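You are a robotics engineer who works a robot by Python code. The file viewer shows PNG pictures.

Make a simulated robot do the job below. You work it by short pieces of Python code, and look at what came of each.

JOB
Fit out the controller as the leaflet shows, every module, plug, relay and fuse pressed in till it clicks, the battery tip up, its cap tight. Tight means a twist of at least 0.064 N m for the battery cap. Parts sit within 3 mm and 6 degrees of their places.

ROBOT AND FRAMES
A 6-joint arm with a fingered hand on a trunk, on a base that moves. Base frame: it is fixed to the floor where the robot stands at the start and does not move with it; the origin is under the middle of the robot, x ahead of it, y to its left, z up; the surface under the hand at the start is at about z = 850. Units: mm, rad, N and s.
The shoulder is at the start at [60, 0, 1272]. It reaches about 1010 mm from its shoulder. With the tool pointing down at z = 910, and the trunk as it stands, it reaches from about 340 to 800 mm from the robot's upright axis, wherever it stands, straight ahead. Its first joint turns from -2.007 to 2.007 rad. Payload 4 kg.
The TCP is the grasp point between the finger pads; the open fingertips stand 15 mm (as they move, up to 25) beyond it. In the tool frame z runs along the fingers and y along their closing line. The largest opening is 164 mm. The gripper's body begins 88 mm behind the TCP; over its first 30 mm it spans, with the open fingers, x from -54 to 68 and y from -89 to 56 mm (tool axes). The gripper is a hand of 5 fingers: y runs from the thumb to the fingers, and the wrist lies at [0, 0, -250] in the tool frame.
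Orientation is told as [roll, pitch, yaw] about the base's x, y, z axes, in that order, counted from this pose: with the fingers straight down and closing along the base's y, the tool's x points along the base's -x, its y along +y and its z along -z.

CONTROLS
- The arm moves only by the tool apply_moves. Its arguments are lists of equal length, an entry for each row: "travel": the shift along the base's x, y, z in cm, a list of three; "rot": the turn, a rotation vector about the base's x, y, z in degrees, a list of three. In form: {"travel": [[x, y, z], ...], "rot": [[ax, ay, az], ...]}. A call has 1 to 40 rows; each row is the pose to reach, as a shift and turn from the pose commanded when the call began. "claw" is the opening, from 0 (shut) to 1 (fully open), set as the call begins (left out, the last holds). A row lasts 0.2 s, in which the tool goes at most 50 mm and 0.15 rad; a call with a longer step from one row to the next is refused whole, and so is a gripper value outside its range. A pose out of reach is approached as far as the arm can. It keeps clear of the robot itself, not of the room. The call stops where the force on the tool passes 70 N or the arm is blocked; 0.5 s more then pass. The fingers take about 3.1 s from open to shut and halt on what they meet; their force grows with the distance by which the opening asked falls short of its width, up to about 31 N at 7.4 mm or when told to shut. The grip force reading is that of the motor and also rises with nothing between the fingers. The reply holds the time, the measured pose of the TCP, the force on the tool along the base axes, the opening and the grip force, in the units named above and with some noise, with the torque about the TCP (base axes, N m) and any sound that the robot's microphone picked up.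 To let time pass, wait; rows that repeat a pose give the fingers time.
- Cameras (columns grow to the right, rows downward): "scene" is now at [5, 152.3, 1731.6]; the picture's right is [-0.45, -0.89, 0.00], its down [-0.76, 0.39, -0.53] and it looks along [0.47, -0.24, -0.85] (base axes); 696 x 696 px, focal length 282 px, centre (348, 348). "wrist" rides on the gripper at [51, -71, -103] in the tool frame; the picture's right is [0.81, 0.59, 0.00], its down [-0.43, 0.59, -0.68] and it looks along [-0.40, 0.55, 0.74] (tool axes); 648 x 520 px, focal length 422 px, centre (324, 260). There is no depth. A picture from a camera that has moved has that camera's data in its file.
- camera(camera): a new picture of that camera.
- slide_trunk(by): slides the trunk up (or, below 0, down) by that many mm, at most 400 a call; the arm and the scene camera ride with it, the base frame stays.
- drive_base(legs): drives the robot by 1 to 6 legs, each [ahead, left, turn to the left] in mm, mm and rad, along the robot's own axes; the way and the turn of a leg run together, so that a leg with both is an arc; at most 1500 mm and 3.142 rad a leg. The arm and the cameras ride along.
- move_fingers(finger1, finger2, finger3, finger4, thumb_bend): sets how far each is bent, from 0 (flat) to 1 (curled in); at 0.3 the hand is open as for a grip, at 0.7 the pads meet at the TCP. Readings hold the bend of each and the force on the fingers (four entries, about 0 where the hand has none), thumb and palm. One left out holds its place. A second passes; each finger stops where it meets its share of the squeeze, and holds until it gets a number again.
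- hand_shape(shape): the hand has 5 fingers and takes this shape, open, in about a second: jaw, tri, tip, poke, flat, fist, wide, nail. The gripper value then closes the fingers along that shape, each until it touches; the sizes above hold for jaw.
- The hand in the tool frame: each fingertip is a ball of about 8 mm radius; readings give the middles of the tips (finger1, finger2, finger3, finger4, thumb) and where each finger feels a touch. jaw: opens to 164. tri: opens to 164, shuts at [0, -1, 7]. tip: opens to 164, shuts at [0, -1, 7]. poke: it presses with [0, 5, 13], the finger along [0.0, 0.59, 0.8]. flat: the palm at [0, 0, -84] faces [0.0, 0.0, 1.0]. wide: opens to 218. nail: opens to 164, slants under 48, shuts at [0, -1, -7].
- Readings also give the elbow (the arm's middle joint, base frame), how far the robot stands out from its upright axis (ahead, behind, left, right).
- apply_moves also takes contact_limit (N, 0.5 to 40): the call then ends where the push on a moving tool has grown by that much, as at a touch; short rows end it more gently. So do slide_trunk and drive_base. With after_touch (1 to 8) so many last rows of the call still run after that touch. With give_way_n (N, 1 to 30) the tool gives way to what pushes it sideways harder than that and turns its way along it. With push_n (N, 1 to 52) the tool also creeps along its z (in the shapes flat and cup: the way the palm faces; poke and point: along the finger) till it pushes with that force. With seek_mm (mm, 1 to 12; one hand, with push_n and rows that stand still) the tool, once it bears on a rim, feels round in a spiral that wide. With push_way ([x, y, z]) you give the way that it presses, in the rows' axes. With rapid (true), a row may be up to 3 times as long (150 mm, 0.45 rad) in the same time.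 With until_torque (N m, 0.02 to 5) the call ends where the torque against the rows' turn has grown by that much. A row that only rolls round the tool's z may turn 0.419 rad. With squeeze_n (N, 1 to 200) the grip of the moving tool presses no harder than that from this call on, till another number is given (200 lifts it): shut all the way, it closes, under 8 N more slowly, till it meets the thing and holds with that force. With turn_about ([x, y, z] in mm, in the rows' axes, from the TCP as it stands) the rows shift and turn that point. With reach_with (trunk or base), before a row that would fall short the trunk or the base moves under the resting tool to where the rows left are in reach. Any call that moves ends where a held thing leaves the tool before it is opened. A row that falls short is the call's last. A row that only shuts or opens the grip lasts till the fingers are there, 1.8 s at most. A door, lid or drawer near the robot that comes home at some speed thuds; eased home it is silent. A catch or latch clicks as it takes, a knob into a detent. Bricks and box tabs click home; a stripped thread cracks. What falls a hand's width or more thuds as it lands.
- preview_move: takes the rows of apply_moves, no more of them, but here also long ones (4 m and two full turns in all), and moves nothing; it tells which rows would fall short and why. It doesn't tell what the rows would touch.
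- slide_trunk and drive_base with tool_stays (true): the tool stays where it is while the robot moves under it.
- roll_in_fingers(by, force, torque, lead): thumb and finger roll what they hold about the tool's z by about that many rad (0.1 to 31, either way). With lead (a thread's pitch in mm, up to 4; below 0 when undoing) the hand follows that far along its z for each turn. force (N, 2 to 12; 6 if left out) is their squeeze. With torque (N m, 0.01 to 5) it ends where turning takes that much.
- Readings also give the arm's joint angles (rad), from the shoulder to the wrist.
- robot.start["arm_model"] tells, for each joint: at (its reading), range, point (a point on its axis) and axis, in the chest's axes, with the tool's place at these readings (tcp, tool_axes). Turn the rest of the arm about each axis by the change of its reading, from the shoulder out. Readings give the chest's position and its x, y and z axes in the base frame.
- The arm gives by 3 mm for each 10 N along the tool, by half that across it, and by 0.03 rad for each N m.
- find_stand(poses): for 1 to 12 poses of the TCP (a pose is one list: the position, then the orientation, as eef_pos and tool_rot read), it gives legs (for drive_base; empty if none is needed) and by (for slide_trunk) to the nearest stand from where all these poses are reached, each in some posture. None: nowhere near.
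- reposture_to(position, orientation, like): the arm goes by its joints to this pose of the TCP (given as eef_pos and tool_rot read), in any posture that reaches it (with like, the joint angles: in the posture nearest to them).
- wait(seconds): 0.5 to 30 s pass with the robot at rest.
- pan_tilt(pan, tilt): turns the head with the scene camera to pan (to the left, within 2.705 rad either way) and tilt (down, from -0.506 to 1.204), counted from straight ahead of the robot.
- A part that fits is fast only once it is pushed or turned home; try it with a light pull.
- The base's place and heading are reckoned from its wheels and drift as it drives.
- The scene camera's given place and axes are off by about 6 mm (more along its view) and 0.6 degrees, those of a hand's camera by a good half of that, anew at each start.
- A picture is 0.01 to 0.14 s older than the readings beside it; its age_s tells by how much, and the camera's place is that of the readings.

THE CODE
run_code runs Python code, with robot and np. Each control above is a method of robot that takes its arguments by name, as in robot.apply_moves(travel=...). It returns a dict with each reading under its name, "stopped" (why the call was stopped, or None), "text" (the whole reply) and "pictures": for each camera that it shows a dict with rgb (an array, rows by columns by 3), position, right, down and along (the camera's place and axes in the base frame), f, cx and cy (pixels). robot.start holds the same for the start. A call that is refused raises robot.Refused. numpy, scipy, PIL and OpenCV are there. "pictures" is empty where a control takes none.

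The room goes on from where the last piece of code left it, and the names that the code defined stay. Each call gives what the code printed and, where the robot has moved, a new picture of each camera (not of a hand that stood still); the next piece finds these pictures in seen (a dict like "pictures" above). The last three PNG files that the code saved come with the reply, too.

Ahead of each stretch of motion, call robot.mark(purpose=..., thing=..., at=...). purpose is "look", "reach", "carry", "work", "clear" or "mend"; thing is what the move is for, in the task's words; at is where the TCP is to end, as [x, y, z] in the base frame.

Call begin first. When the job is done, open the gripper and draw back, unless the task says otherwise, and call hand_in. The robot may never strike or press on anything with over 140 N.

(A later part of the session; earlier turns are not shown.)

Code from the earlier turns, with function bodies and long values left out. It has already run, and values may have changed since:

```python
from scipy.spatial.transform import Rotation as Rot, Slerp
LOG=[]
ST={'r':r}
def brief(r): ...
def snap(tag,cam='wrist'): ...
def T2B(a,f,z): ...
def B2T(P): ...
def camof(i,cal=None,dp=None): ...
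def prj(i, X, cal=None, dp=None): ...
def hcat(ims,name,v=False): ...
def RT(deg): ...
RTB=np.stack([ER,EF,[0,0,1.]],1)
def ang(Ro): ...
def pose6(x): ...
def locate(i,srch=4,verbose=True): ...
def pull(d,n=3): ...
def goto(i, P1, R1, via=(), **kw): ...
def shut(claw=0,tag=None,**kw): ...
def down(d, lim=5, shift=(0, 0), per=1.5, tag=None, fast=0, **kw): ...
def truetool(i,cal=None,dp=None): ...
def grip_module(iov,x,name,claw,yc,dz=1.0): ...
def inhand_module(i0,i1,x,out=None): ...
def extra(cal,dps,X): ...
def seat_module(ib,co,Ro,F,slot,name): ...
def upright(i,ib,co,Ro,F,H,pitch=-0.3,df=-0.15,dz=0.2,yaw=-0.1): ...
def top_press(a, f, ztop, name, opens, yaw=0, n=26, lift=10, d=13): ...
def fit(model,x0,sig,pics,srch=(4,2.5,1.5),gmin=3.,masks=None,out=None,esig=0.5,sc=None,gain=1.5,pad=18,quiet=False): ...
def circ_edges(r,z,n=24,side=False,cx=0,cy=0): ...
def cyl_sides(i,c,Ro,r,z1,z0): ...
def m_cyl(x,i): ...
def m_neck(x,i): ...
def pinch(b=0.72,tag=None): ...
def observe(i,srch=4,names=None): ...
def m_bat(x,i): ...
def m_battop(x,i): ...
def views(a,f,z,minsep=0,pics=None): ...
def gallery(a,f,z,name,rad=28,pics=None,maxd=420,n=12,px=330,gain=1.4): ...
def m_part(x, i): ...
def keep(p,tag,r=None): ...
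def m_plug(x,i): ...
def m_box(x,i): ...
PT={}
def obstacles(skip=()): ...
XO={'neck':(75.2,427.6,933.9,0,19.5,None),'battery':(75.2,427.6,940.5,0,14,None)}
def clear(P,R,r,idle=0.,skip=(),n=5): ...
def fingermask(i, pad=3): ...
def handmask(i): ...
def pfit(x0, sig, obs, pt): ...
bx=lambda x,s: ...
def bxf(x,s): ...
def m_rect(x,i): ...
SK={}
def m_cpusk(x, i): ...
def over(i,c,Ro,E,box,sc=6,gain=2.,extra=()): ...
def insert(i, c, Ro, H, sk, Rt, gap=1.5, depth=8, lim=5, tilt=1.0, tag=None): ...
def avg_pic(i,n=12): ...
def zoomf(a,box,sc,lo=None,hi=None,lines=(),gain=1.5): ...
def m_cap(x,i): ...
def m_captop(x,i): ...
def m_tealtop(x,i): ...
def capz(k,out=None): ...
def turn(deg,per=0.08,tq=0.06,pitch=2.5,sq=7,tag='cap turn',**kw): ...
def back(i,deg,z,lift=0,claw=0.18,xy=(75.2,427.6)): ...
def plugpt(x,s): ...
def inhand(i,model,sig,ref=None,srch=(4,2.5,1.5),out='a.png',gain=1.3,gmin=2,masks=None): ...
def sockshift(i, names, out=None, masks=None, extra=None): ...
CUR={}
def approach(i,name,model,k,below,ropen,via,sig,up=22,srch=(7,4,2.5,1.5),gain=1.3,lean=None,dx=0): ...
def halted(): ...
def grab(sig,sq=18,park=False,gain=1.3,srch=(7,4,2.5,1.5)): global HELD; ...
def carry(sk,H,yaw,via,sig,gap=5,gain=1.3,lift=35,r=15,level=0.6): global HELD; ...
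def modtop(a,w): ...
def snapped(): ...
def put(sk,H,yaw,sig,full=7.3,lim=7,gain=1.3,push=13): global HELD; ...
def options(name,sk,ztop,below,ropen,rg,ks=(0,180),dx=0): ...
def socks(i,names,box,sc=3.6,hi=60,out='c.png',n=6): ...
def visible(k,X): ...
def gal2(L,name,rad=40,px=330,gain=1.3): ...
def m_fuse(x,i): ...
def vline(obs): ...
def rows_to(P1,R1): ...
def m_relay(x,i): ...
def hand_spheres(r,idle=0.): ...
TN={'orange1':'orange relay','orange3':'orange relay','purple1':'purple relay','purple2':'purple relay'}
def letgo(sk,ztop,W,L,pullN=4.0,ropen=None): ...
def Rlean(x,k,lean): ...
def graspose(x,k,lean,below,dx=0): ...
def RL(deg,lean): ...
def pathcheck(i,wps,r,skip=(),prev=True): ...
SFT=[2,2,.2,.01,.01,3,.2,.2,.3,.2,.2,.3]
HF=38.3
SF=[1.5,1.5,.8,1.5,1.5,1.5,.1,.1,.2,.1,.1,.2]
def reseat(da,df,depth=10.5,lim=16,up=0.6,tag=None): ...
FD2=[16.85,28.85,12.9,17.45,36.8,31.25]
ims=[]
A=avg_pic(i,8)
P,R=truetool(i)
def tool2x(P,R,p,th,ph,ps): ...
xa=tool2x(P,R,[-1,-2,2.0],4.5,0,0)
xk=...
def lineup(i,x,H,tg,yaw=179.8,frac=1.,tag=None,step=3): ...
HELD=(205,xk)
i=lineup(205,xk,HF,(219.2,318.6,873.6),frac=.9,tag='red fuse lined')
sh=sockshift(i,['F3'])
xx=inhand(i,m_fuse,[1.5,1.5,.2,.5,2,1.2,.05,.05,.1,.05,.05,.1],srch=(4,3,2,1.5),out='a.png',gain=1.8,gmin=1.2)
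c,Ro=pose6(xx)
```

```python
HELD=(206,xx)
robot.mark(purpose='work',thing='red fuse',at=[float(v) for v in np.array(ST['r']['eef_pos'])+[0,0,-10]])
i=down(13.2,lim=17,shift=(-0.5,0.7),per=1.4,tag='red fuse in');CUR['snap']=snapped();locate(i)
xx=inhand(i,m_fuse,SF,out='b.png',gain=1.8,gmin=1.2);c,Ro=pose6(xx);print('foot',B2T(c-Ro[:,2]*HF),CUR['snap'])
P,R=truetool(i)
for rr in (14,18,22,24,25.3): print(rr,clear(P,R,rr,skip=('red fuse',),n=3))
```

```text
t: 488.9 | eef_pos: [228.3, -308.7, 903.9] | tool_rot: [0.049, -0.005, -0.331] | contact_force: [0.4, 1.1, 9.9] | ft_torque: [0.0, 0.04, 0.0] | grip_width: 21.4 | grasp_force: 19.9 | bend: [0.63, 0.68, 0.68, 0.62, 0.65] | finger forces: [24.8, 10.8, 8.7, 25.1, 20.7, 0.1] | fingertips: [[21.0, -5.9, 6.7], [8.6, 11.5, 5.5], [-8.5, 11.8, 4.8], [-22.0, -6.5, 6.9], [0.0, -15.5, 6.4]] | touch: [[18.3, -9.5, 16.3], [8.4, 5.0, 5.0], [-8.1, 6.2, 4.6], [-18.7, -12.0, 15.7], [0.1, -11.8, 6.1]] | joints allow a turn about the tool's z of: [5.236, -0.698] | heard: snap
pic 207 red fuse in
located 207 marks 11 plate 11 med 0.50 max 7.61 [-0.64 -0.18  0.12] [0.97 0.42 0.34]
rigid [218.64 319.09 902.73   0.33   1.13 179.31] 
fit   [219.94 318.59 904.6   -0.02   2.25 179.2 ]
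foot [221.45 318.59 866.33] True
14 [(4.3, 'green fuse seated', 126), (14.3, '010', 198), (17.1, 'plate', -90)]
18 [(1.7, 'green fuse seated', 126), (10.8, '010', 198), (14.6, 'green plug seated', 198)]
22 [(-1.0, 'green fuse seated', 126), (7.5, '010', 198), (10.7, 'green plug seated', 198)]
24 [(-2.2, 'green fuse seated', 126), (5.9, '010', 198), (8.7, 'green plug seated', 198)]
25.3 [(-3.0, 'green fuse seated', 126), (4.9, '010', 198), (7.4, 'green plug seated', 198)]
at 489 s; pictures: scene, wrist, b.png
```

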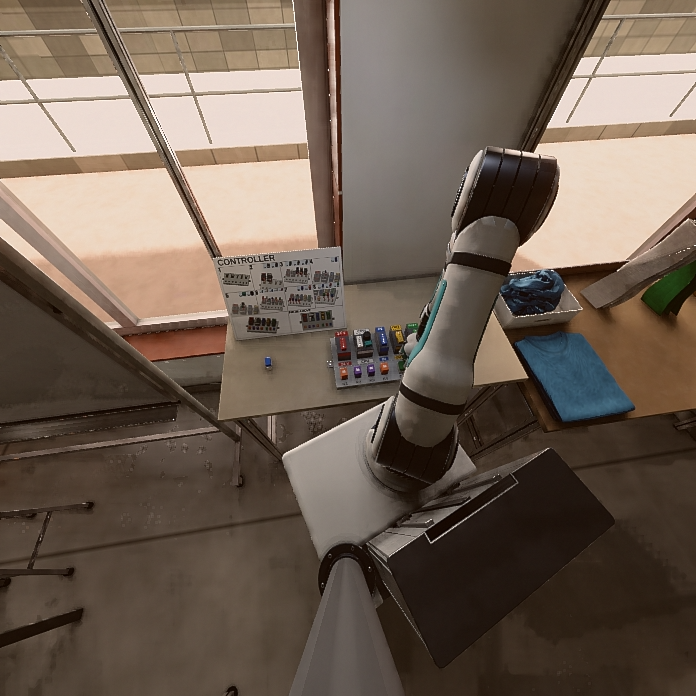

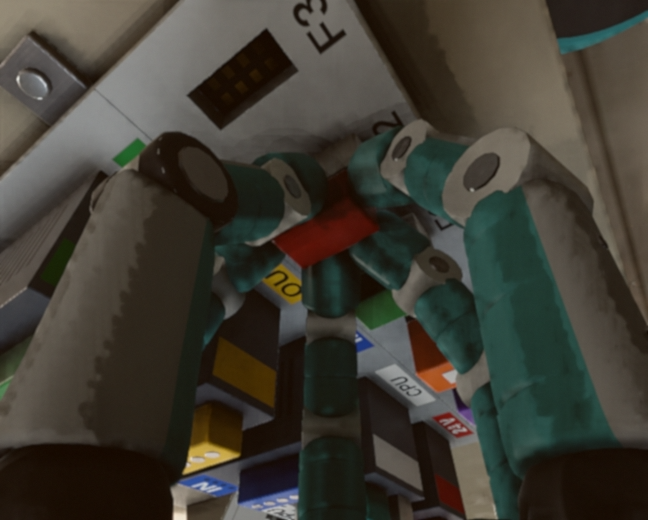

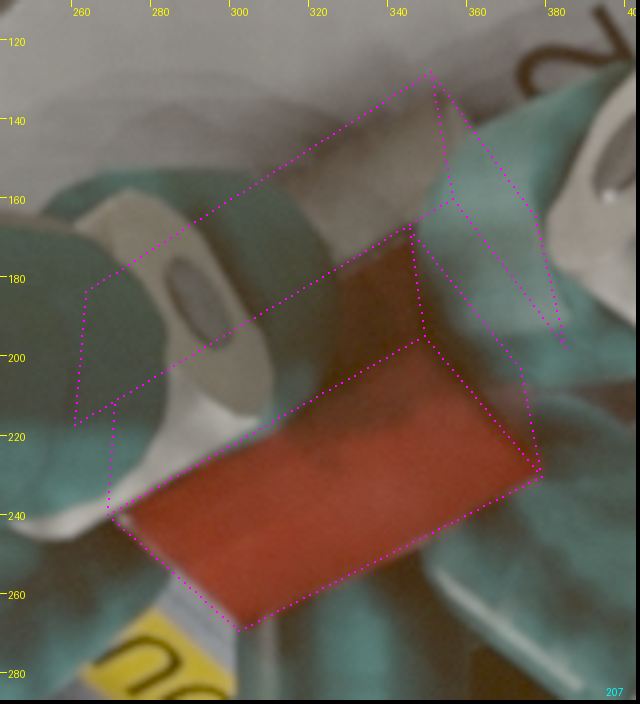

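```python
def letgo2(sk,ztop,W,L,pullN=3.5,b=(.61,.645,.645,.61,.625)):
    Fz=ST['r']['contact_force'][2];r=pull(0.46*(max(Fz,0)+pullN))
    ok=r['mean force'][2]<-2.5;print('HOLDS' if ok else 'CHECK',r['mean force'])
    if not ok: return None
    n=CUR['name'];robot.mark(purpose='clear',thing=TN.get(n,n),at=[float(v) for v in np.array(r['eef_pos'])+[0,0,30]])
    r=robot.move_fingers(finger1=b[0],finger2=b[1],finger3=b[2],finger4=b[3],thumb_bend=b[4]);ST['r']=r;brief(r)
    i=snap(n+' released');locate(i)
    x=PT.pop(n);XO[n+' seated']=(sk[0],sk[1],ztop,0,W,L)
    xx=fit(CUR['model'],[sk[0],sk[1],ztop,0,0,-.2,*FD2],[.2,.2,1.5,1,1,1]+[.01]*6,[i],srch=(5,3,1.5),gmin=2,out='c.png',gain=1.5,quiet=True);print('seated',xx[:6]);return i
i=letgo2(SK['F2'],903.0,17.3,36.5)
```

```text
t: 490.0 | eef_pos: [228.8, -308.0, 905.0] | tool_rot: [0.053, -0.002, -0.331] | contact_force: [0.7, 0.3, -7.2] | mean force: [0.46, -0.09, -6.79] | ft_torque: [0.03, -0.05, -0.01] | grip_width: 21.4 | grasp_force: 19.0 | bend: [0.63, 0.68, 0.67, 0.62, 0.65] | finger forces: [21.5, 10.7, 8.5, 22.6, 19.5, 0.0] | fingertips: [[21.0, -5.9, 6.7], [8.4, 11.5, 5.7], [-7.9, 11.8, 6.8], [-22.0, -6.5, 6.9], [0.0, -15.5, 6.4]] | touch: [[17.7, -9.5, 15.9], [8.0, 6.6, 4.6], [-8.0, 6.5, 5.6], [-18.8, -10.5, 14.8], [0.0, -12.8, 5.6]] | joints allow a turn about the tool's z of: [5.236, -0.698]
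HOLDS [0.46, -0.09, -6.79]
t: 492.0 | eef_pos: [228.2, -308.4, 907.0] | tool_rot: [0.05, -0.003, -0.333] | contact_force: [0.4, -1.2, 2.4] | mean force: [0.11, -0.52, -0.53] | ft_torque: [0.05, -0.04, -0.01] | grip_width: 15.2 | grasp_force: 0.6 | bend: [0.61, 0.64, 0.63, 0.61, 0.62] | finger forces: [0.1, 0.1, 2.3, 0.0, 0.0, 0.1] | fingertips: [[26.2, -8.1, 7.2], [11.8, 16.8, 5.8], [-13.3, 17.9, 5.8], [-24.4, -7.6, 7.4], [0.1, -24.0, 5.5]] | touch: [-, -, [-17.4, 31.3, 4.3], -, -]
pic 208 red fuse released
located 208 marks 10 plate 10 med 0.30 max 1.01 [-0.1   0.43  0.31] [ 0.53 -0.01 -1.17]
seated [218.21 318.44 903.91  -0.47  -1.06  -1.1 ]
at 492 s; pictures: scene, wrist, c.png
```

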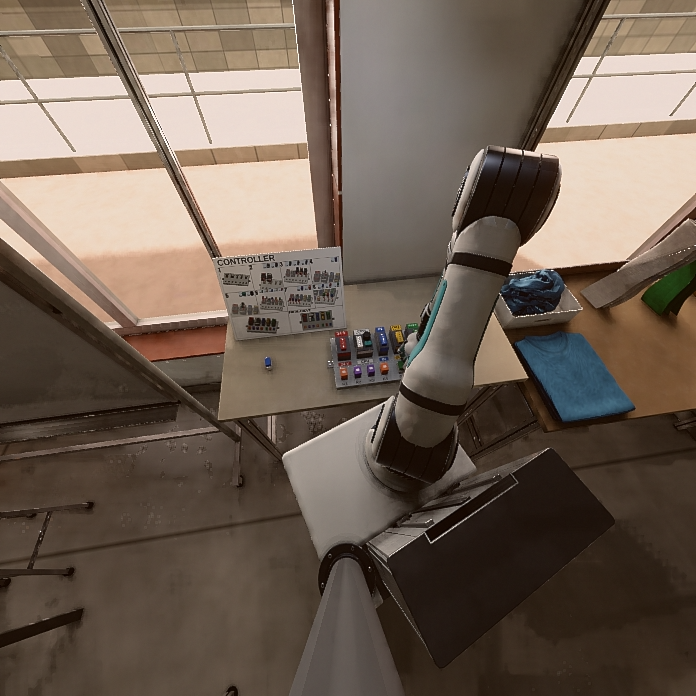

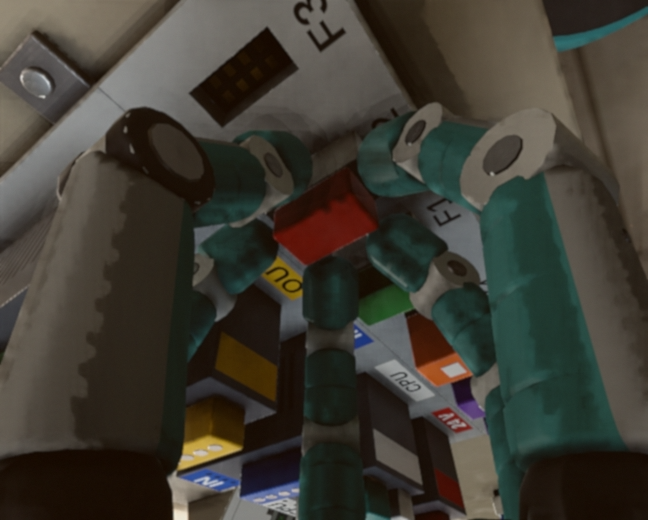

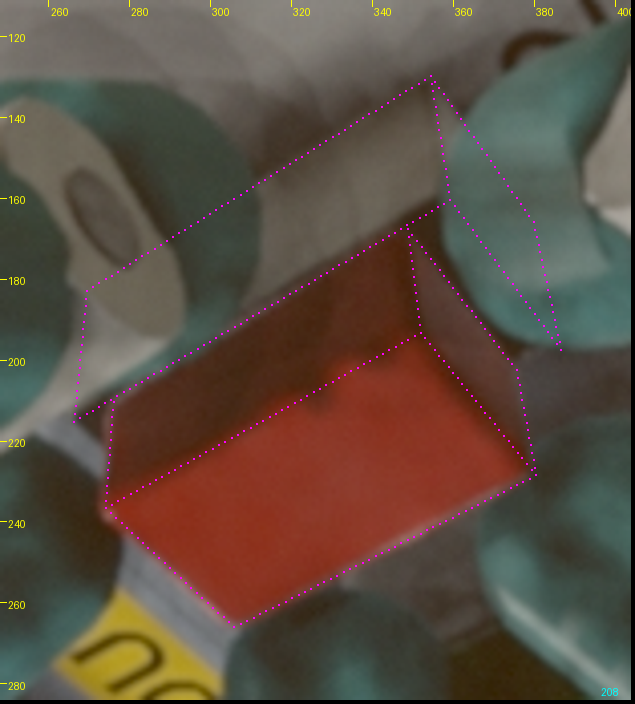

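```python
x=PT['blue fuse'];print(x);x=x.copy();x[6:]=FD2;x[2]=888.5
Pg,Rg=graspose(x,0,0,4.6)
P,R=truetool(208);print(B2T(P))
via=[(P+[0,0,14],R),(P+[0,0,42],RT(0)),(T2B(170,312,962),RT(0)),(T2B(-70,318,960),RT(3)),(T2B(-255,398,942),RT(7))]
pathcheck(208,via+[(Pg+[0,0,22],Rg)],26)
robot.mark(purpose='reach',thing='blue fuse',at=[float(v) for v in Pg])
i=goto(208,Pg+[0,0,22],Rg,via=via,tag='blue fuse over')
locate(i)
xx=fit(m_fuse,x,SFT,[i],srch=(7,4,2.5,1.5),gmin=2,out='a.png',gain=1.5)
print(B2T(truetool(i)[0]))
```

```text
[-272.18  406.45  888.79    0.      0.      7.28   16.55   28.38   12.74   17.32   36.42   31.59]
[217.   317.19 907.44]
[217. 317. 926.] [(8.3, 'red fuse seated', 198), (11.6, 'green fuse seated', 54)] fmax 381
[203. 316. 953.] [(33.0, 'OUT', 198), (34.0, 'yellow plug seated', 198)] fmax 379
[166. 312. 962.] [(36.9, 'yellow plug seated', 198), (40.8, 'OUT', 198)] fmax 376
[128. 313. 962.] [(35.8, 'blue plug seated', 198), (39.8, 'IN', 198)] fmax 377
[ 90. 314. 961.] [(38.6, 'blue plug seated', 198), (39.2, 'teal', 198)] fmax 378
[ 52. 315. 961.] [(34.6, 'white', 198), (35.2, 'teal', 198)] fmax 379
[ 14. 316. 961.] [(34.7, 'white', 198), (38.0, '24V', 198)] fmax 380
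[-23. 317. 960.] [(31.9, 'red plug seated', 198), (36.1, '24V', 198)] fmax 381
[-61. 318. 960.] [(40.2, '24V', 198), (40.8, 'orange1 seated', -90)] fmax 382
[-97. 330. 957.] [(53.4, 'orange1 seated', -90), (56.1, '24V', -90)] fmax 394
[-131.  345.  954.] [(66.6, '24V', -90), (73.0, 'red plug seated', -90)] fmax 409
[-166.  360.  951.] [(83.1, 'blue fuse', 126), (84.7, 'table', -18)] fmax 425
[-201.  375.  947.] [(55.6, 'blue fuse', 126), (81.4, 'table', -18)] fmax 440
[-235.  390.  944.] [(40.0, 'blue fuse', 126), (78.0, 'table', -18)] fmax 455
[-263.  402.  928.] [(24.5, 'blue fuse', 126), (62.5, 'table', -18)] fmax 467
[-273.  406.  913.] [(9.7, 'blue fuse', -18), (46.8, 'table', -18)] fmax 472
every row is in reach
fingertips at the last pose, as now bent (base frame): [[447.0, 122.0, 905.0], [466.0, 143.0, 906.0], [491.0, 139.0, 905.0], [497.0, 110.0, 905.0], [470.0, 101.0, 906.0]]
t: 496.4 | eef_pos: [474.8, 123.4, 912.2] | tool_rot: [0.007, 0.005, -0.21] | contact_force: [0.3, -0.3, 0.9] | ft_torque: [-0.03, 0.0, 0.03] | grip_width: 15.1 | grasp_force: 0.1 | bend: [0.61, 0.64, 0.64, 0.61, 0.62] | finger forces: [0.0, 0.0, 0.1, 0.0, 0.0, 0.0] | fingertips: [[24.9, -7.6, 7.4], [11.8, 16.8, 5.8], [-12.3, 16.2, 6.9], [-24.4, -7.6, 7.4], [0.1, -24.0, 5.5]] | joints allow a turn about the tool's z of: [4.014, -1.92]
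pic 209 blue fuse over
located 209 no marks
fit [-273.23  406.64  888.57   -0.      0.      6.86   16.85   28.91   12.95   17.53   36.88   31.36] sd [0.14 0.11 0.19 0.01 0.01 0.39] n 102 in 0.83
[-274.23  406.8   912.04]
at 496 s; pictures: scene, wrist, a.png
```

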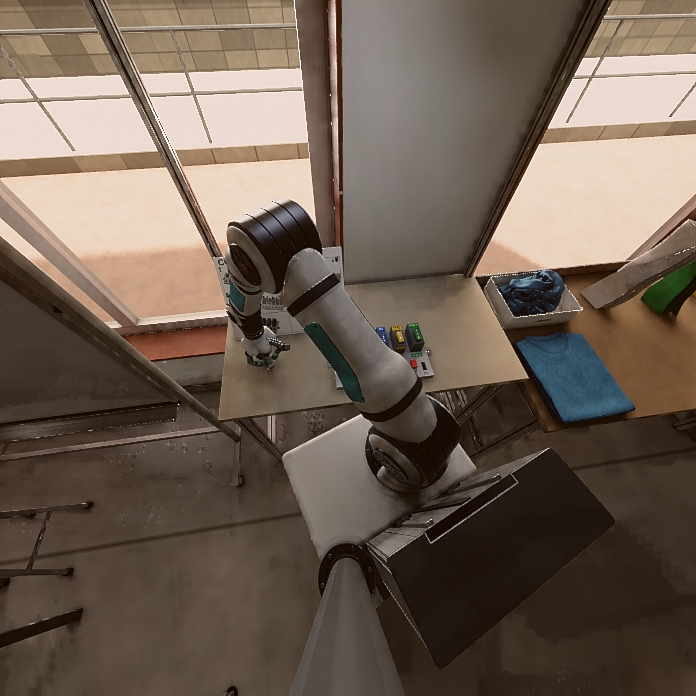

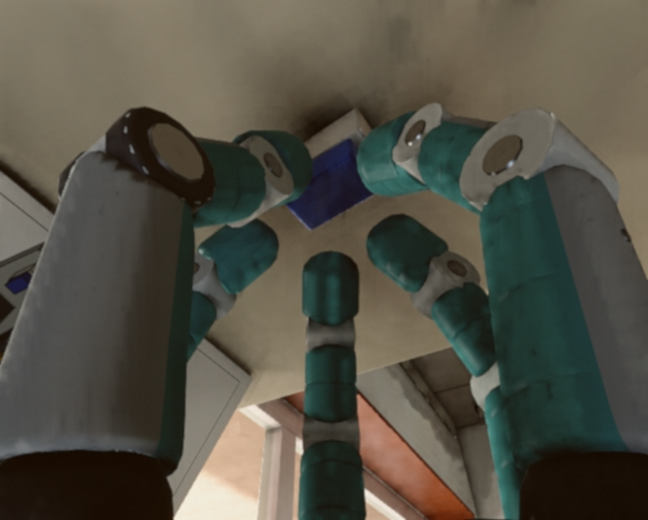

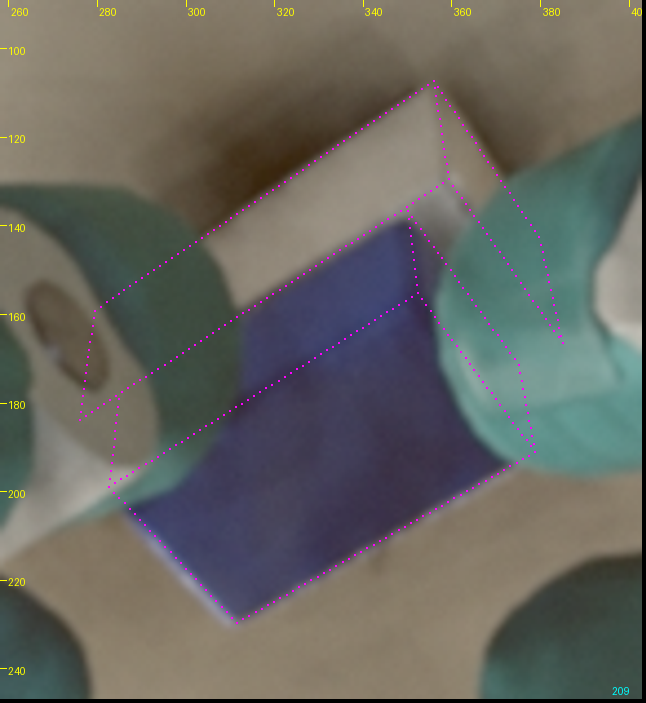

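```python
xg=xx.copy()
Pg,Rg=graspose(xg,0,0,4.8);Pg=Pg+Rg[:,1]*1.0
CUR.clear();CUR.update(name='blue fuse',model=m_fuse,k=0,below=4.8,x=xg,i=209,ropen=26.2,dx=0,snap=False)
i=goto(209,Pg,Rg,tag='blue fuse down',step=5,contact_limit=3,claw=2*(26.4-8)/164)
locate(i);print(halted())
if not halted():
    x0=fit(m_fuse,[*xg[:6],*FD2],[2,2,.05,.01,.01,2,.2,.2,.3,.2,.2,.3],[i],srch=(7,4,2.5,1.5),gmin=2,out='b.png',gain=1.5)
    P,R=truetool(i);off=(pose6(x0)[0]-P)@R;print('in tool',off)
    if abs(off[0])<1.8 and -4<off[1]<0.5:
        shut(0,squeeze_n=20)
        j=snap('blue fuse held');LOG[j]['dp']=LOG[i]['dp'];P,R=truetool(j)
        xx=fit(m_fuse,x0,[1.5,1.5,.3,1,1.5,2,.05,.05,.1,.05,.05,.1],[j],srch=(7,4,3,2,1.5,1.5),gmin=1.5,out='a.png',gain=1.5);c,Ro=pose6(xx)
        print('in tool',(c-P)@R, 'axis in tool',Ro[:,2]@R,'x axis',Ro[:,0]@R);HELD=(j,xx)
```

```text
t: 498.1 | eef_pos: [474.6, 124.3, 889.6] | tool_rot: [-0.009, 0.002, -0.218] | contact_force: [0.6, -0.9, 0.1] | ft_torque: [0.02, 0.0, 0.0] | grip_width: 36.6 | grasp_force: 0.1 | bend: [0.61, 0.61, 0.61, 0.61, 0.61] | finger forces: [0.0, 0.0, 0.0, 0.0, 0.0, 0.0] | fingertips: [[24.9, -7.6, 7.4], [15.4, 21.2, 6.2], [-15.4, 21.1, 7.7], [-24.4, -7.6, 7.4], [0.3, -25.6, 7.4]] | joints allow a turn about the tool's z of: [4.014, -1.92]
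pic 210 blue fuse down
located 210 no marks
False
fit [-272.03  406.86  888.57   -0.      0.      7.53   16.64   28.78   12.55   17.34   36.81   31.4 ] sd [0.06 0.06 0.05 0.01 0.01 0.28] n 139 in 0.88
in tool [ 0.26 -1.6   0.95]
t: 499.8 | eef_pos: [474.8, 124.3, 889.8] | tool_rot: [-0.007, 0.002, -0.218] | contact_force: [0.8, 0.4, 0.5] | mean force: [0.1, 0.0, 0.19] | ft_torque: [0.03, -0.01, -0.03] | grip_width: 21.3 | grasp_force: 19.8 | bend: [0.63, 0.68, 0.68, 0.63, 0.65] | finger forces: [19.3, 14.3, 14.0, 19.7, 17.0, 0.0] | fingertips: [[22.3, -6.4, 6.4], [7.0, 13.5, 4.9], [-6.8, 12.9, 5.5], [-20.3, -5.5, 7.1], [0.0, -15.2, 6.1]] | touch: [[19.5, -9.5, 13.8], [7.0, 8.5, 7.0], [-7.2, 7.6, 7.4], [-17.3, -8.7, 13.9], [0.4, -11.0, 5.1]] | joints allow a turn about the tool's z of: [4.014, -1.92]
pic 211 blue fuse held
fit [-272.62  407.24  888.87   -0.93    3.41    5.56   16.68   28.79   12.55   17.34   36.81   31.4 ] sd [0.19 0.14 0.26 0.6  0.29 0.48] n 86 in 0.83
in tool [-0.02 -1.14  0.8 ] axis in tool [-0.01 -0.07 -1.  ] x axis [ 0.02 -1.    0.07]
at 500 s; pictures: scene, wrist, b.png, a.png
```

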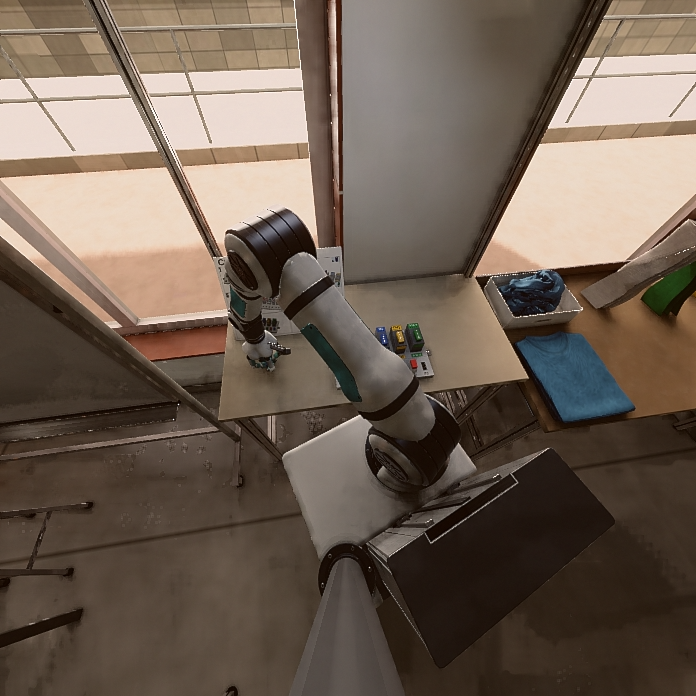

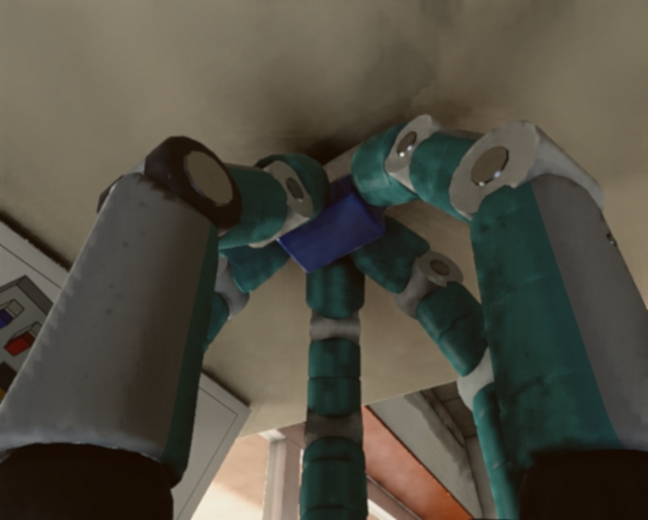

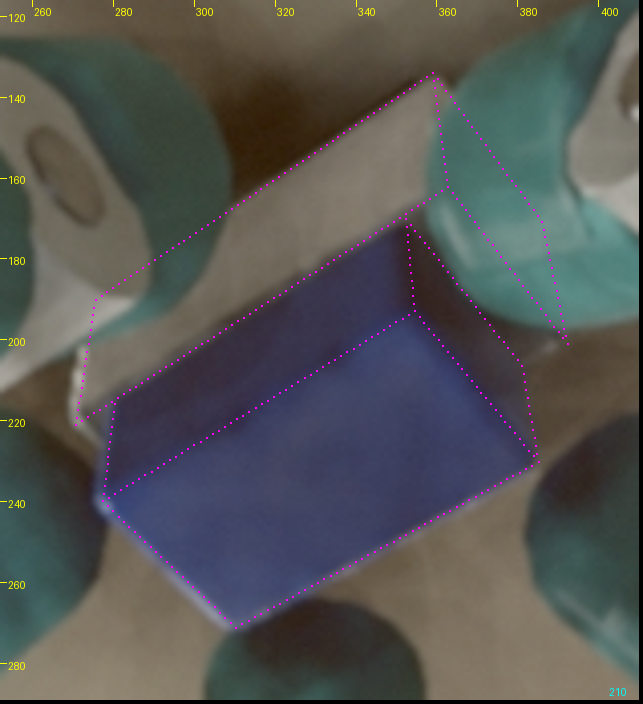

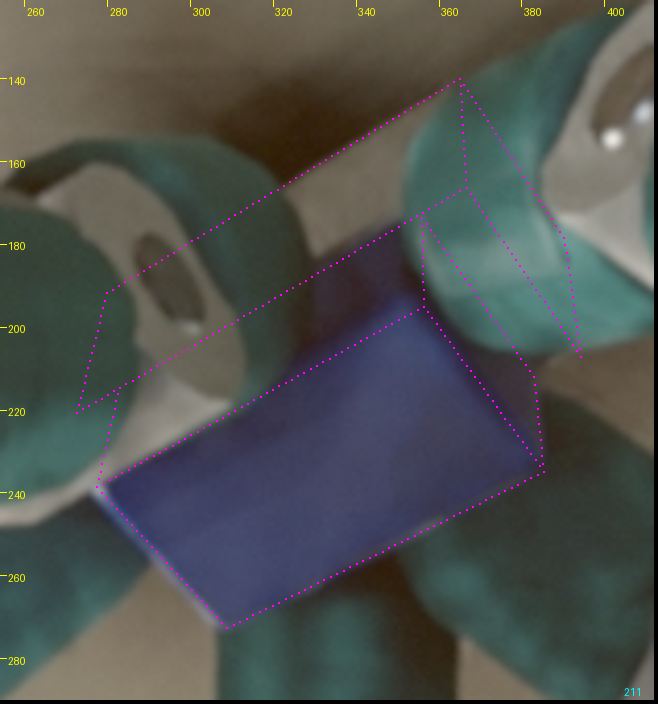

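```python
via=[(T2B(-245,392,955),RT(6)),(T2B(-90,320,965),RT(3)),(T2B(100,314,968),RT(1)),(T2B(250,319,963),RT(0))]
i=carry(SK['F3'],HF,0,via,[1.5,1.5,.4,.7,2.5,1.5,.05,.05,.1,.05,.05,.1],gap=4,level=0.3,lift=42,r=15)
socks(i,('F3',),(290,90,400,200),sc=6,hi=150)
P,R=truetool(i);c,Ro=pose6(HELD[1]);print('in tool',(c-P)@R, 'axis in tool',Ro[:,2]@R,'x axis',Ro[:,0]@R)
```

```text
clear seated [(2.1, 'red fuse seated', 126), (11.6, '010', 198), (15.6, 'plate', 54), (18.9, 'green plug seated', 198)]
t: 504.5 | eef_pos: [215.3, -349.1, 913.5] | tool_rot: [-0.016, -0.007, -0.313] | contact_force: [0.5, -0.7, -0.7] | ft_torque: [0.01, 0.0, 0.01] | grip_width: 20.8 | grasp_force: 20.0 | bend: [0.63, 0.68, 0.68, 0.63, 0.65] | finger forces: [20.6, 14.5, 14.2, 21.3, 20.6, 0.0] | fingertips: [[22.3, -6.4, 6.4], [8.0, 12.0, 4.9], [-8.2, 12.1, 4.6], [-20.9, -7.4, 7.3], [0.0, -15.2, 6.1]] | touch: [[19.2, -9.1, 14.5], [9.7, 6.4, 7.3], [-8.1, 7.2, 7.0], [-18.1, -10.5, 15.5], [0.5, -10.7, 6.0]] | joints allow a turn about the tool's z of: [5.061, -0.873]
pic 212 blue fuse over
located 212 marks 14 plate 14 med 0.22 max 1.23 [-0.28 -0.2  -1.06] [-0.14 -0.2   0.57]
rigid [260.88 318.86 915.    -0.41   2.89   0.18] 
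fit   [261.67 319.06 915.31  -0.54   2.15   1.03]
foot [260.24 318.67 877.04] socket [260.65 319.24 871.71]
in tool [-0.21 -1.94  0.51] axis in tool [-0.02 -0.06 -1.  ] x axis [ 0.01 -1.    0.05]
at 505 s; pictures: scene, wrist, b.png, c.png
```

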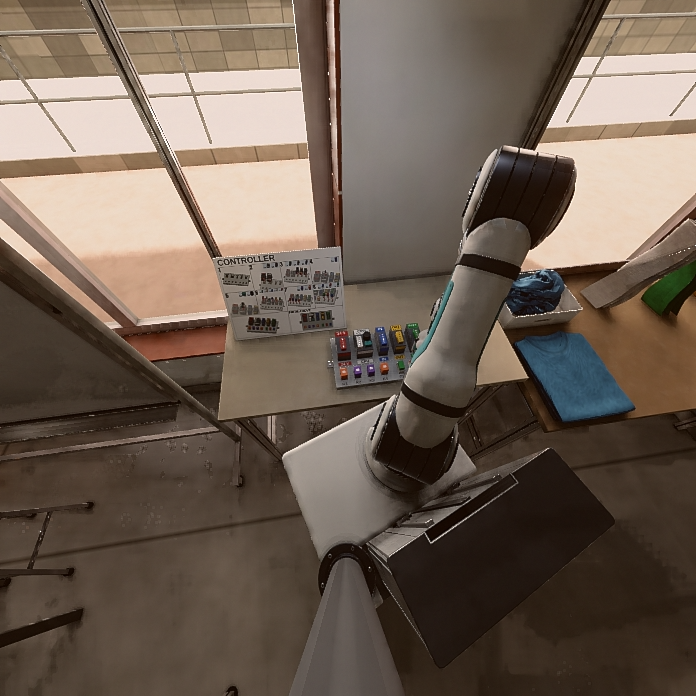

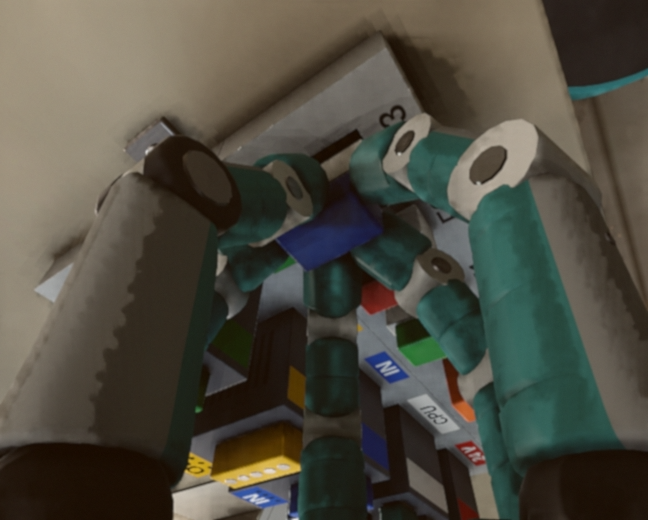

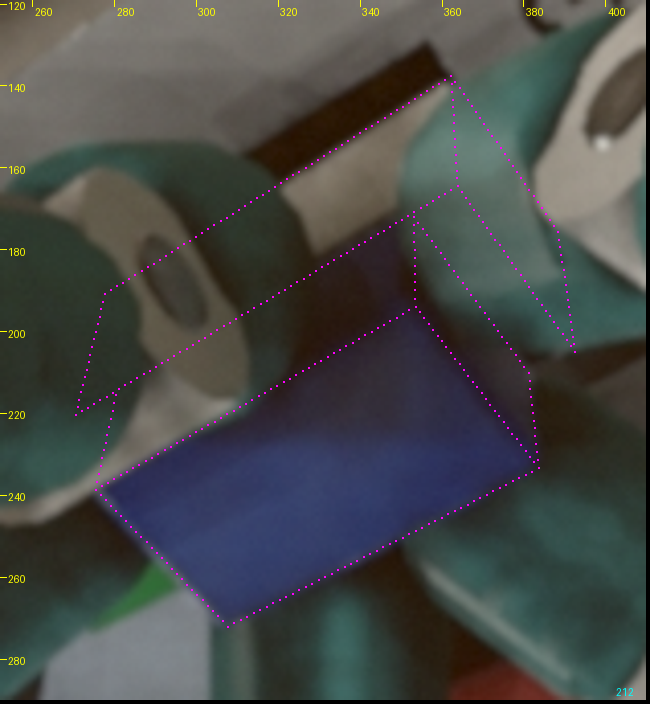

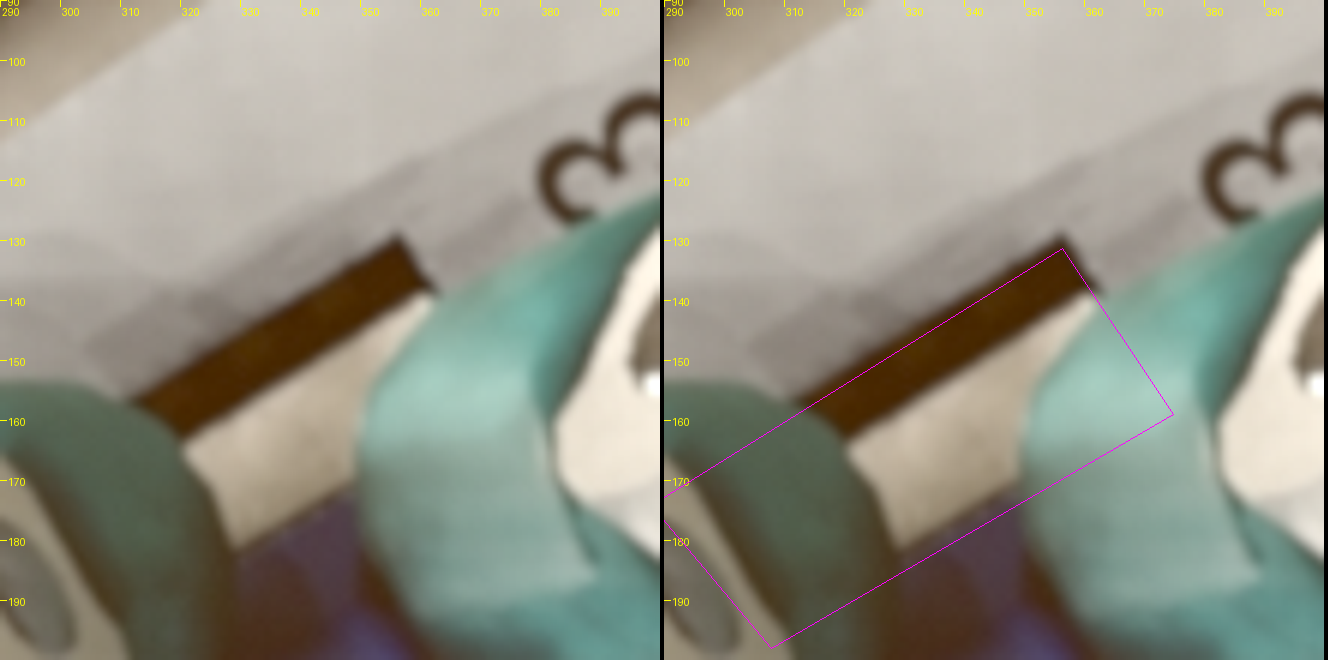

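```python
def sockcorner(i,n,box):
    # shift of the socket from the part of its outline that lies in box
    M={i:[(0,0,648,box[1]),(0,box[3],648,520),(0,0,box[0],520),(box[2],0,648,520)]}
    return sockshift(i,[n],masks=M)
i=212;P,R=truetool(i)
sh=sockcorner(i,'F3',(315,120,366,158));print(sh)
x=HELD[1].copy();c,Ro=pose6(x);o=camof(i)[0];v=(c-o)/np.linalg.norm(c-o);x[:3]=B2T(c+v*0.85/0.775)
xk=fit(m_fuse,x,[1,1,.15,.5,2,1.5,.1,.2,.2,.1,.2,.3],[i],srch=(3,2,1.5),gmin=1.2);c,Ro=pose6(xk)
print('foot',B2T(c-Ro[:,2]*HF),'in tool',(c-P)@R);HELD=(i,xk)
print(prj(i,T2B(260.65+6.85+.85,319.24-15.9-.6,871.7)))
```

```text
socket shift [ 0.78 -0.44 -0.01]
[ 0.78 -0.44 -0.01]
fit [261.15 319.39 914.53  -0.67   2.15   1.33  16.79  28.89  12.53  17.36  36.83  31.6 ] sd [0.11 0.11 0.14 0.3  0.31 0.28] n 115 in 0.84
foot [259.73 318.91 876.26] in tool [-0.55 -1.42  1.28]
[356.77 128.03]
at 505 s; pictures: none, as the robot has not moved
```

```python
xk[5]=0.9
i=lineup(212,xk,HF,(261.6,318.5,873.9),yaw=-0.15,frac=.6,tag='blue fuse lined')
u=prj(i,T2B(260.65+6.85,319.24-15.9,871.7));sh=sockcorner(i,'F3',(315,int(u[1])-9,int(u[0])+8,int(u[1])+26))
xx=inhand(i,m_fuse,[1,1,.15,.4,1.5,1.0,.05,.05,.1,.05,.05,.1],srch=(3,2,1.5),out='a.png',gain=1.5,gmin=1.2);c,Ro=pose6(xx);HELD=(i,xx)
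ft=B2T(c-Ro[:,2]*HF);print('foot',ft,'socket',SK['F3'][:3]+sh)
socks(i,('F3',),(290,90,400,200),sc=6,hi=150)
```

```text
shift [ 0.98 -0.69 -2.37] rot [ 0.41 -1.29 -1.06]
t: 505.2 | eef_pos: [214.0, -350.1, 912.4] | tool_rot: [-0.04, -0.01, -0.332] | contact_force: [-0.1, -0.3, -0.3] | ft_torque: [0.01, -0.01, 0.03] | grip_width: 20.8 | grasp_force: 19.7 | bend: [0.63, 0.68, 0.68, 0.63, 0.65] | finger forces: [20.6, 14.5, 14.2, 21.3, 20.7, 0.1] | fingertips: [[22.3, -6.4, 6.4], [8.0, 12.0, 4.9], [-8.2, 12.1, 4.6], [-20.9, -7.4, 7.3], [0.0, -15.2, 6.1]] | touch: [[18.8, -8.7, 14.2], [9.2, 7.3, 7.0], [-8.3, 6.7, 6.8], [-18.5, -10.0, 15.0], [0.7, -10.7, 6.0]] | joints allow a turn about the tool's z of: [5.061, -1.047]
pic 213 blue fuse lined
located 213 marks 13 plate 13 med 0.29 max 1.21 [-0.15 -0.37  0.47] [0.38 0.18 0.24]
socket shift [-0.9  -0.    0.01]
rigid [261.79 318.03 912.09  -0.42   0.87  -0.13] 
fit   [261.85 318.   912.15  -0.36   1.17   0.49]
foot [261.08 317.76 873.86] socket [259.75 319.24 871.72]
at 505 s; pictures: scene, wrist, a.png, c.png
```

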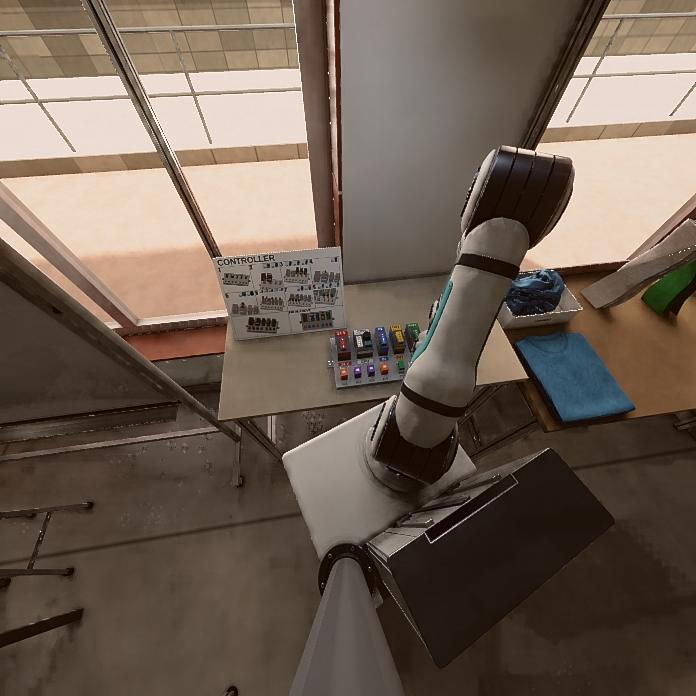

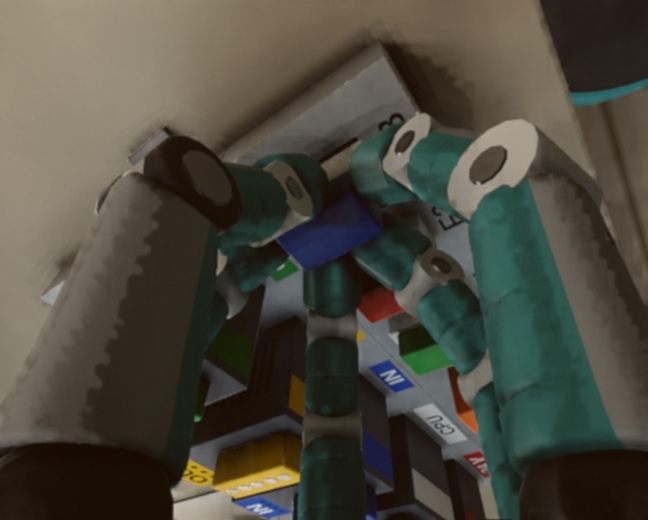

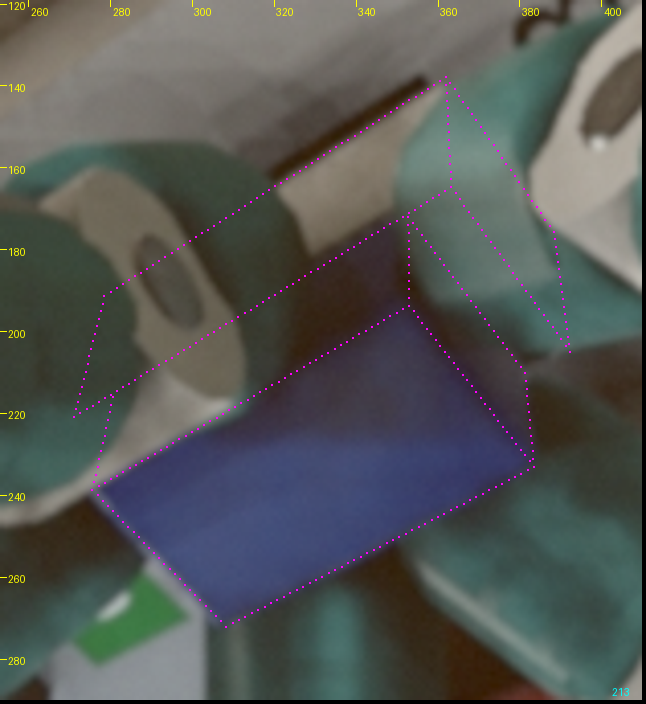

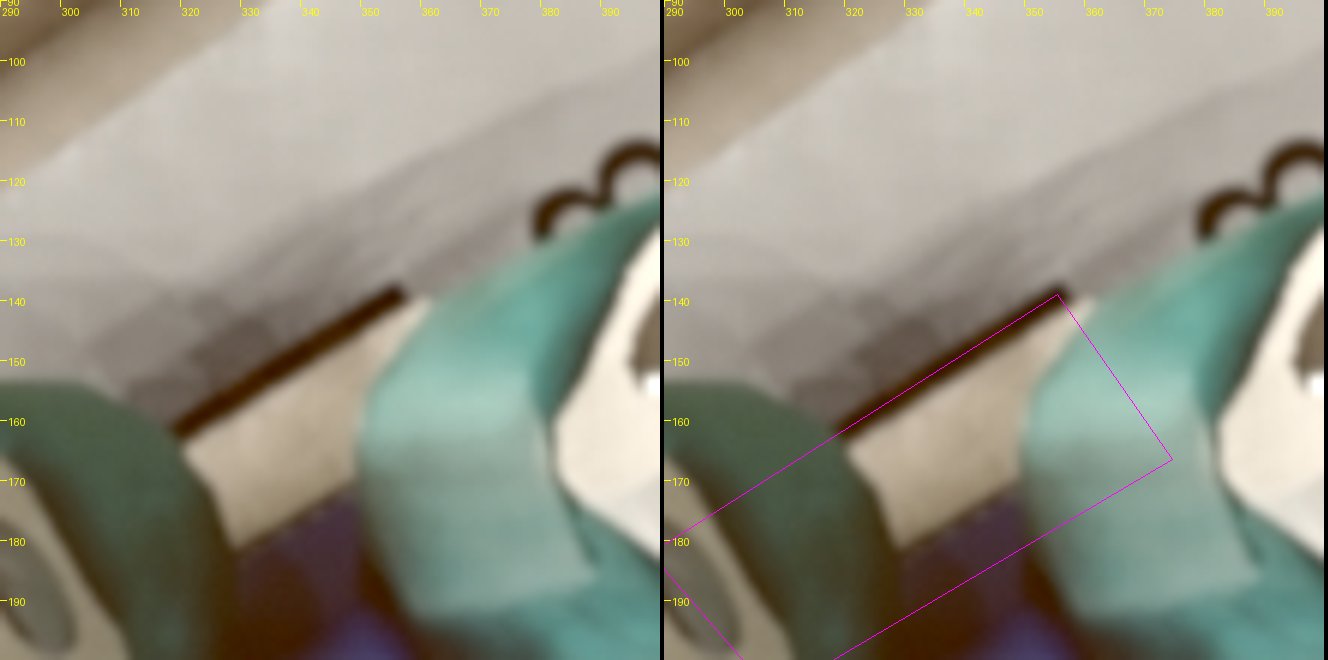

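```python
robot.mark(purpose='work',thing='blue fuse',at=[float(v) for v in np.array(ST['r']['eef_pos'])+[0,0,-9]])
i=down(12.3,lim=18,shift=(0.4,0.5),per=1.3,tag='blue fuse in');CUR['snap']=snapped();locate(i)
xx=inhand(i,m_fuse,SF,out='b.png',gain=1.6,gmin=1.2);c,Ro=pose6(xx);print('foot',B2T(c-Ro[:,2]*HF),CUR['snap'])
P,R=truetool(i)
for rr in (14,18,22): print(rr,clear(P,R,rr,skip=('blue fuse',),n=3))
```

```text
t: 507.6 | eef_pos: [215.0, -350.4, 904.5] | tool_rot: [-0.041, -0.013, -0.333] | contact_force: [0.9, 1.3, 8.3] | ft_torque: [0.01, 0.01, 0.0] | grip_width: 20.9 | grasp_force: 20.4 | bend: [0.63, 0.68, 0.68, 0.63, 0.65] | finger forces: [23.2, 13.9, 13.0, 23.1, 20.9, 0.0] | fingertips: [[22.3, -6.4, 6.4], [8.0, 12.0, 4.9], [-8.2, 12.1, 4.6], [-20.9, -7.4, 7.3], [0.0, -15.2, 6.1]] | touch: [[19.1, -8.5, 15.7], [8.4, 7.7, 7.4], [-8.2, 6.8, 7.2], [-18.7, -9.9, 15.5], [0.2, -11.4, 6.0]] | joints allow a turn about the tool's z of: [5.061, -1.047] | heard: snap
pic 214 blue fuse in
located 214 marks 11 plate 11 med 0.34 max 1.32 [-1.12 -0.33  0.81] [ 0.24  1.4  -0.07]
rigid [261.71 318.96 903.48  -0.24   1.16   0.5 ] 
fit   [261.91 319.17 903.77  -1.41   2.15   0.9 ]
foot [260.49 318.21 865.51] True
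14 [(4.1, 'red fuse seated', 54), (14.5, '010', 198), (16.8, 'plate', 54)]
18 [(1.5, 'red fuse seated', 54), (11.5, '010', 198), (16.6, 'plate', 54)]
22 [(-1.1, 'red fuse seated', 126), (8.6, '010', 198), (16.5, 'plate', 54)]
at 508 s; pictures: scene, wrist, b.png
```

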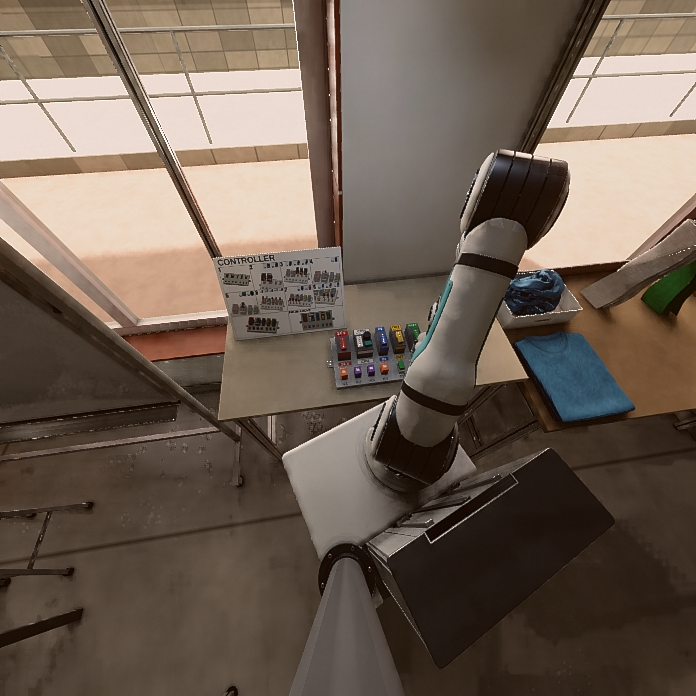

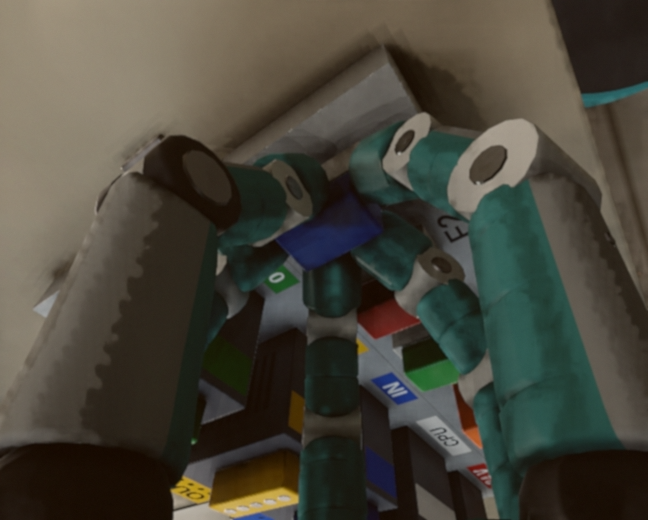

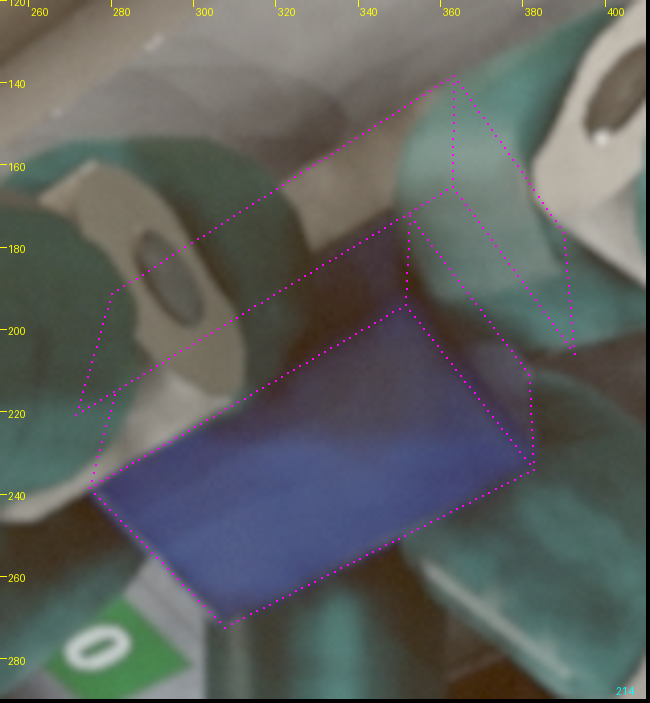

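```python
i=letgo2(SK['F3'],903.0,17.3,36.5,b=(.61,.655,.655,.61,.625))
```

```text
t: 508.7 | eef_pos: [215.1, -350.2, 904.6] | tool_rot: [-0.038, -0.012, -0.33] | contact_force: [0.1, 0.4, -3.3] | mean force: [0.43, 0.48, -3.62] | ft_torque: [0.06, -0.05, -0.01] | grip_width: 20.8 | grasp_force: 19.8 | bend: [0.63, 0.67, 0.68, 0.63, 0.65] | finger forces: [20.9, 12.4, 11.9, 21.3, 20.1, 0.0] | fingertips: [[22.3, -6.4, 6.4], [8.0, 12.0, 4.9], [-8.2, 12.1, 4.6], [-20.9, -7.4, 7.3], [0.0, -15.2, 6.1]] | touch: [[19.0, -10.3, 14.6], [8.2, 6.9, 6.2], [-7.6, 7.0, 5.7], [-18.2, -9.5, 14.9], [0.2, -11.1, 6.2]] | joints allow a turn about the tool's z of: [5.061, -1.047]
HOLDS [0.43, 0.48, -3.62]
t: 509.8 | eef_pos: [215.4, -349.7, 906.3] | tool_rot: [-0.04, -0.01, -0.332] | contact_force: [-0.2, 0.2, 0.0] | mean force: [0.23, 0.64, -1.16] | ft_torque: [-0.04, -0.01, 0.02] | grip_width: 15.0 | grasp_force: 0.1 | bend: [0.61, 0.65, 0.65, 0.61, 0.62] | finger forces: [0.0, 0.1, 0.1, 0.1, 0.0, 0.1] | fingertips: [[25.3, -8.4, 6.7], [10.4, 14.4, 5.9], [-10.7, 15.1, 5.9], [-24.6, -7.6, 6.5], [0.2, -23.2, 6.1]]
pic 215 blue fuse released
located 215 marks 12 plate 12 med 0.41 max 0.99 [ 0.46 -0.89  0.21] [-0.68  1.99  0.84]
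seated [260.8  319.16 903.67  -1.38   1.02   0.04]
at 510 s; pictures: scene, wrist, c.png
```

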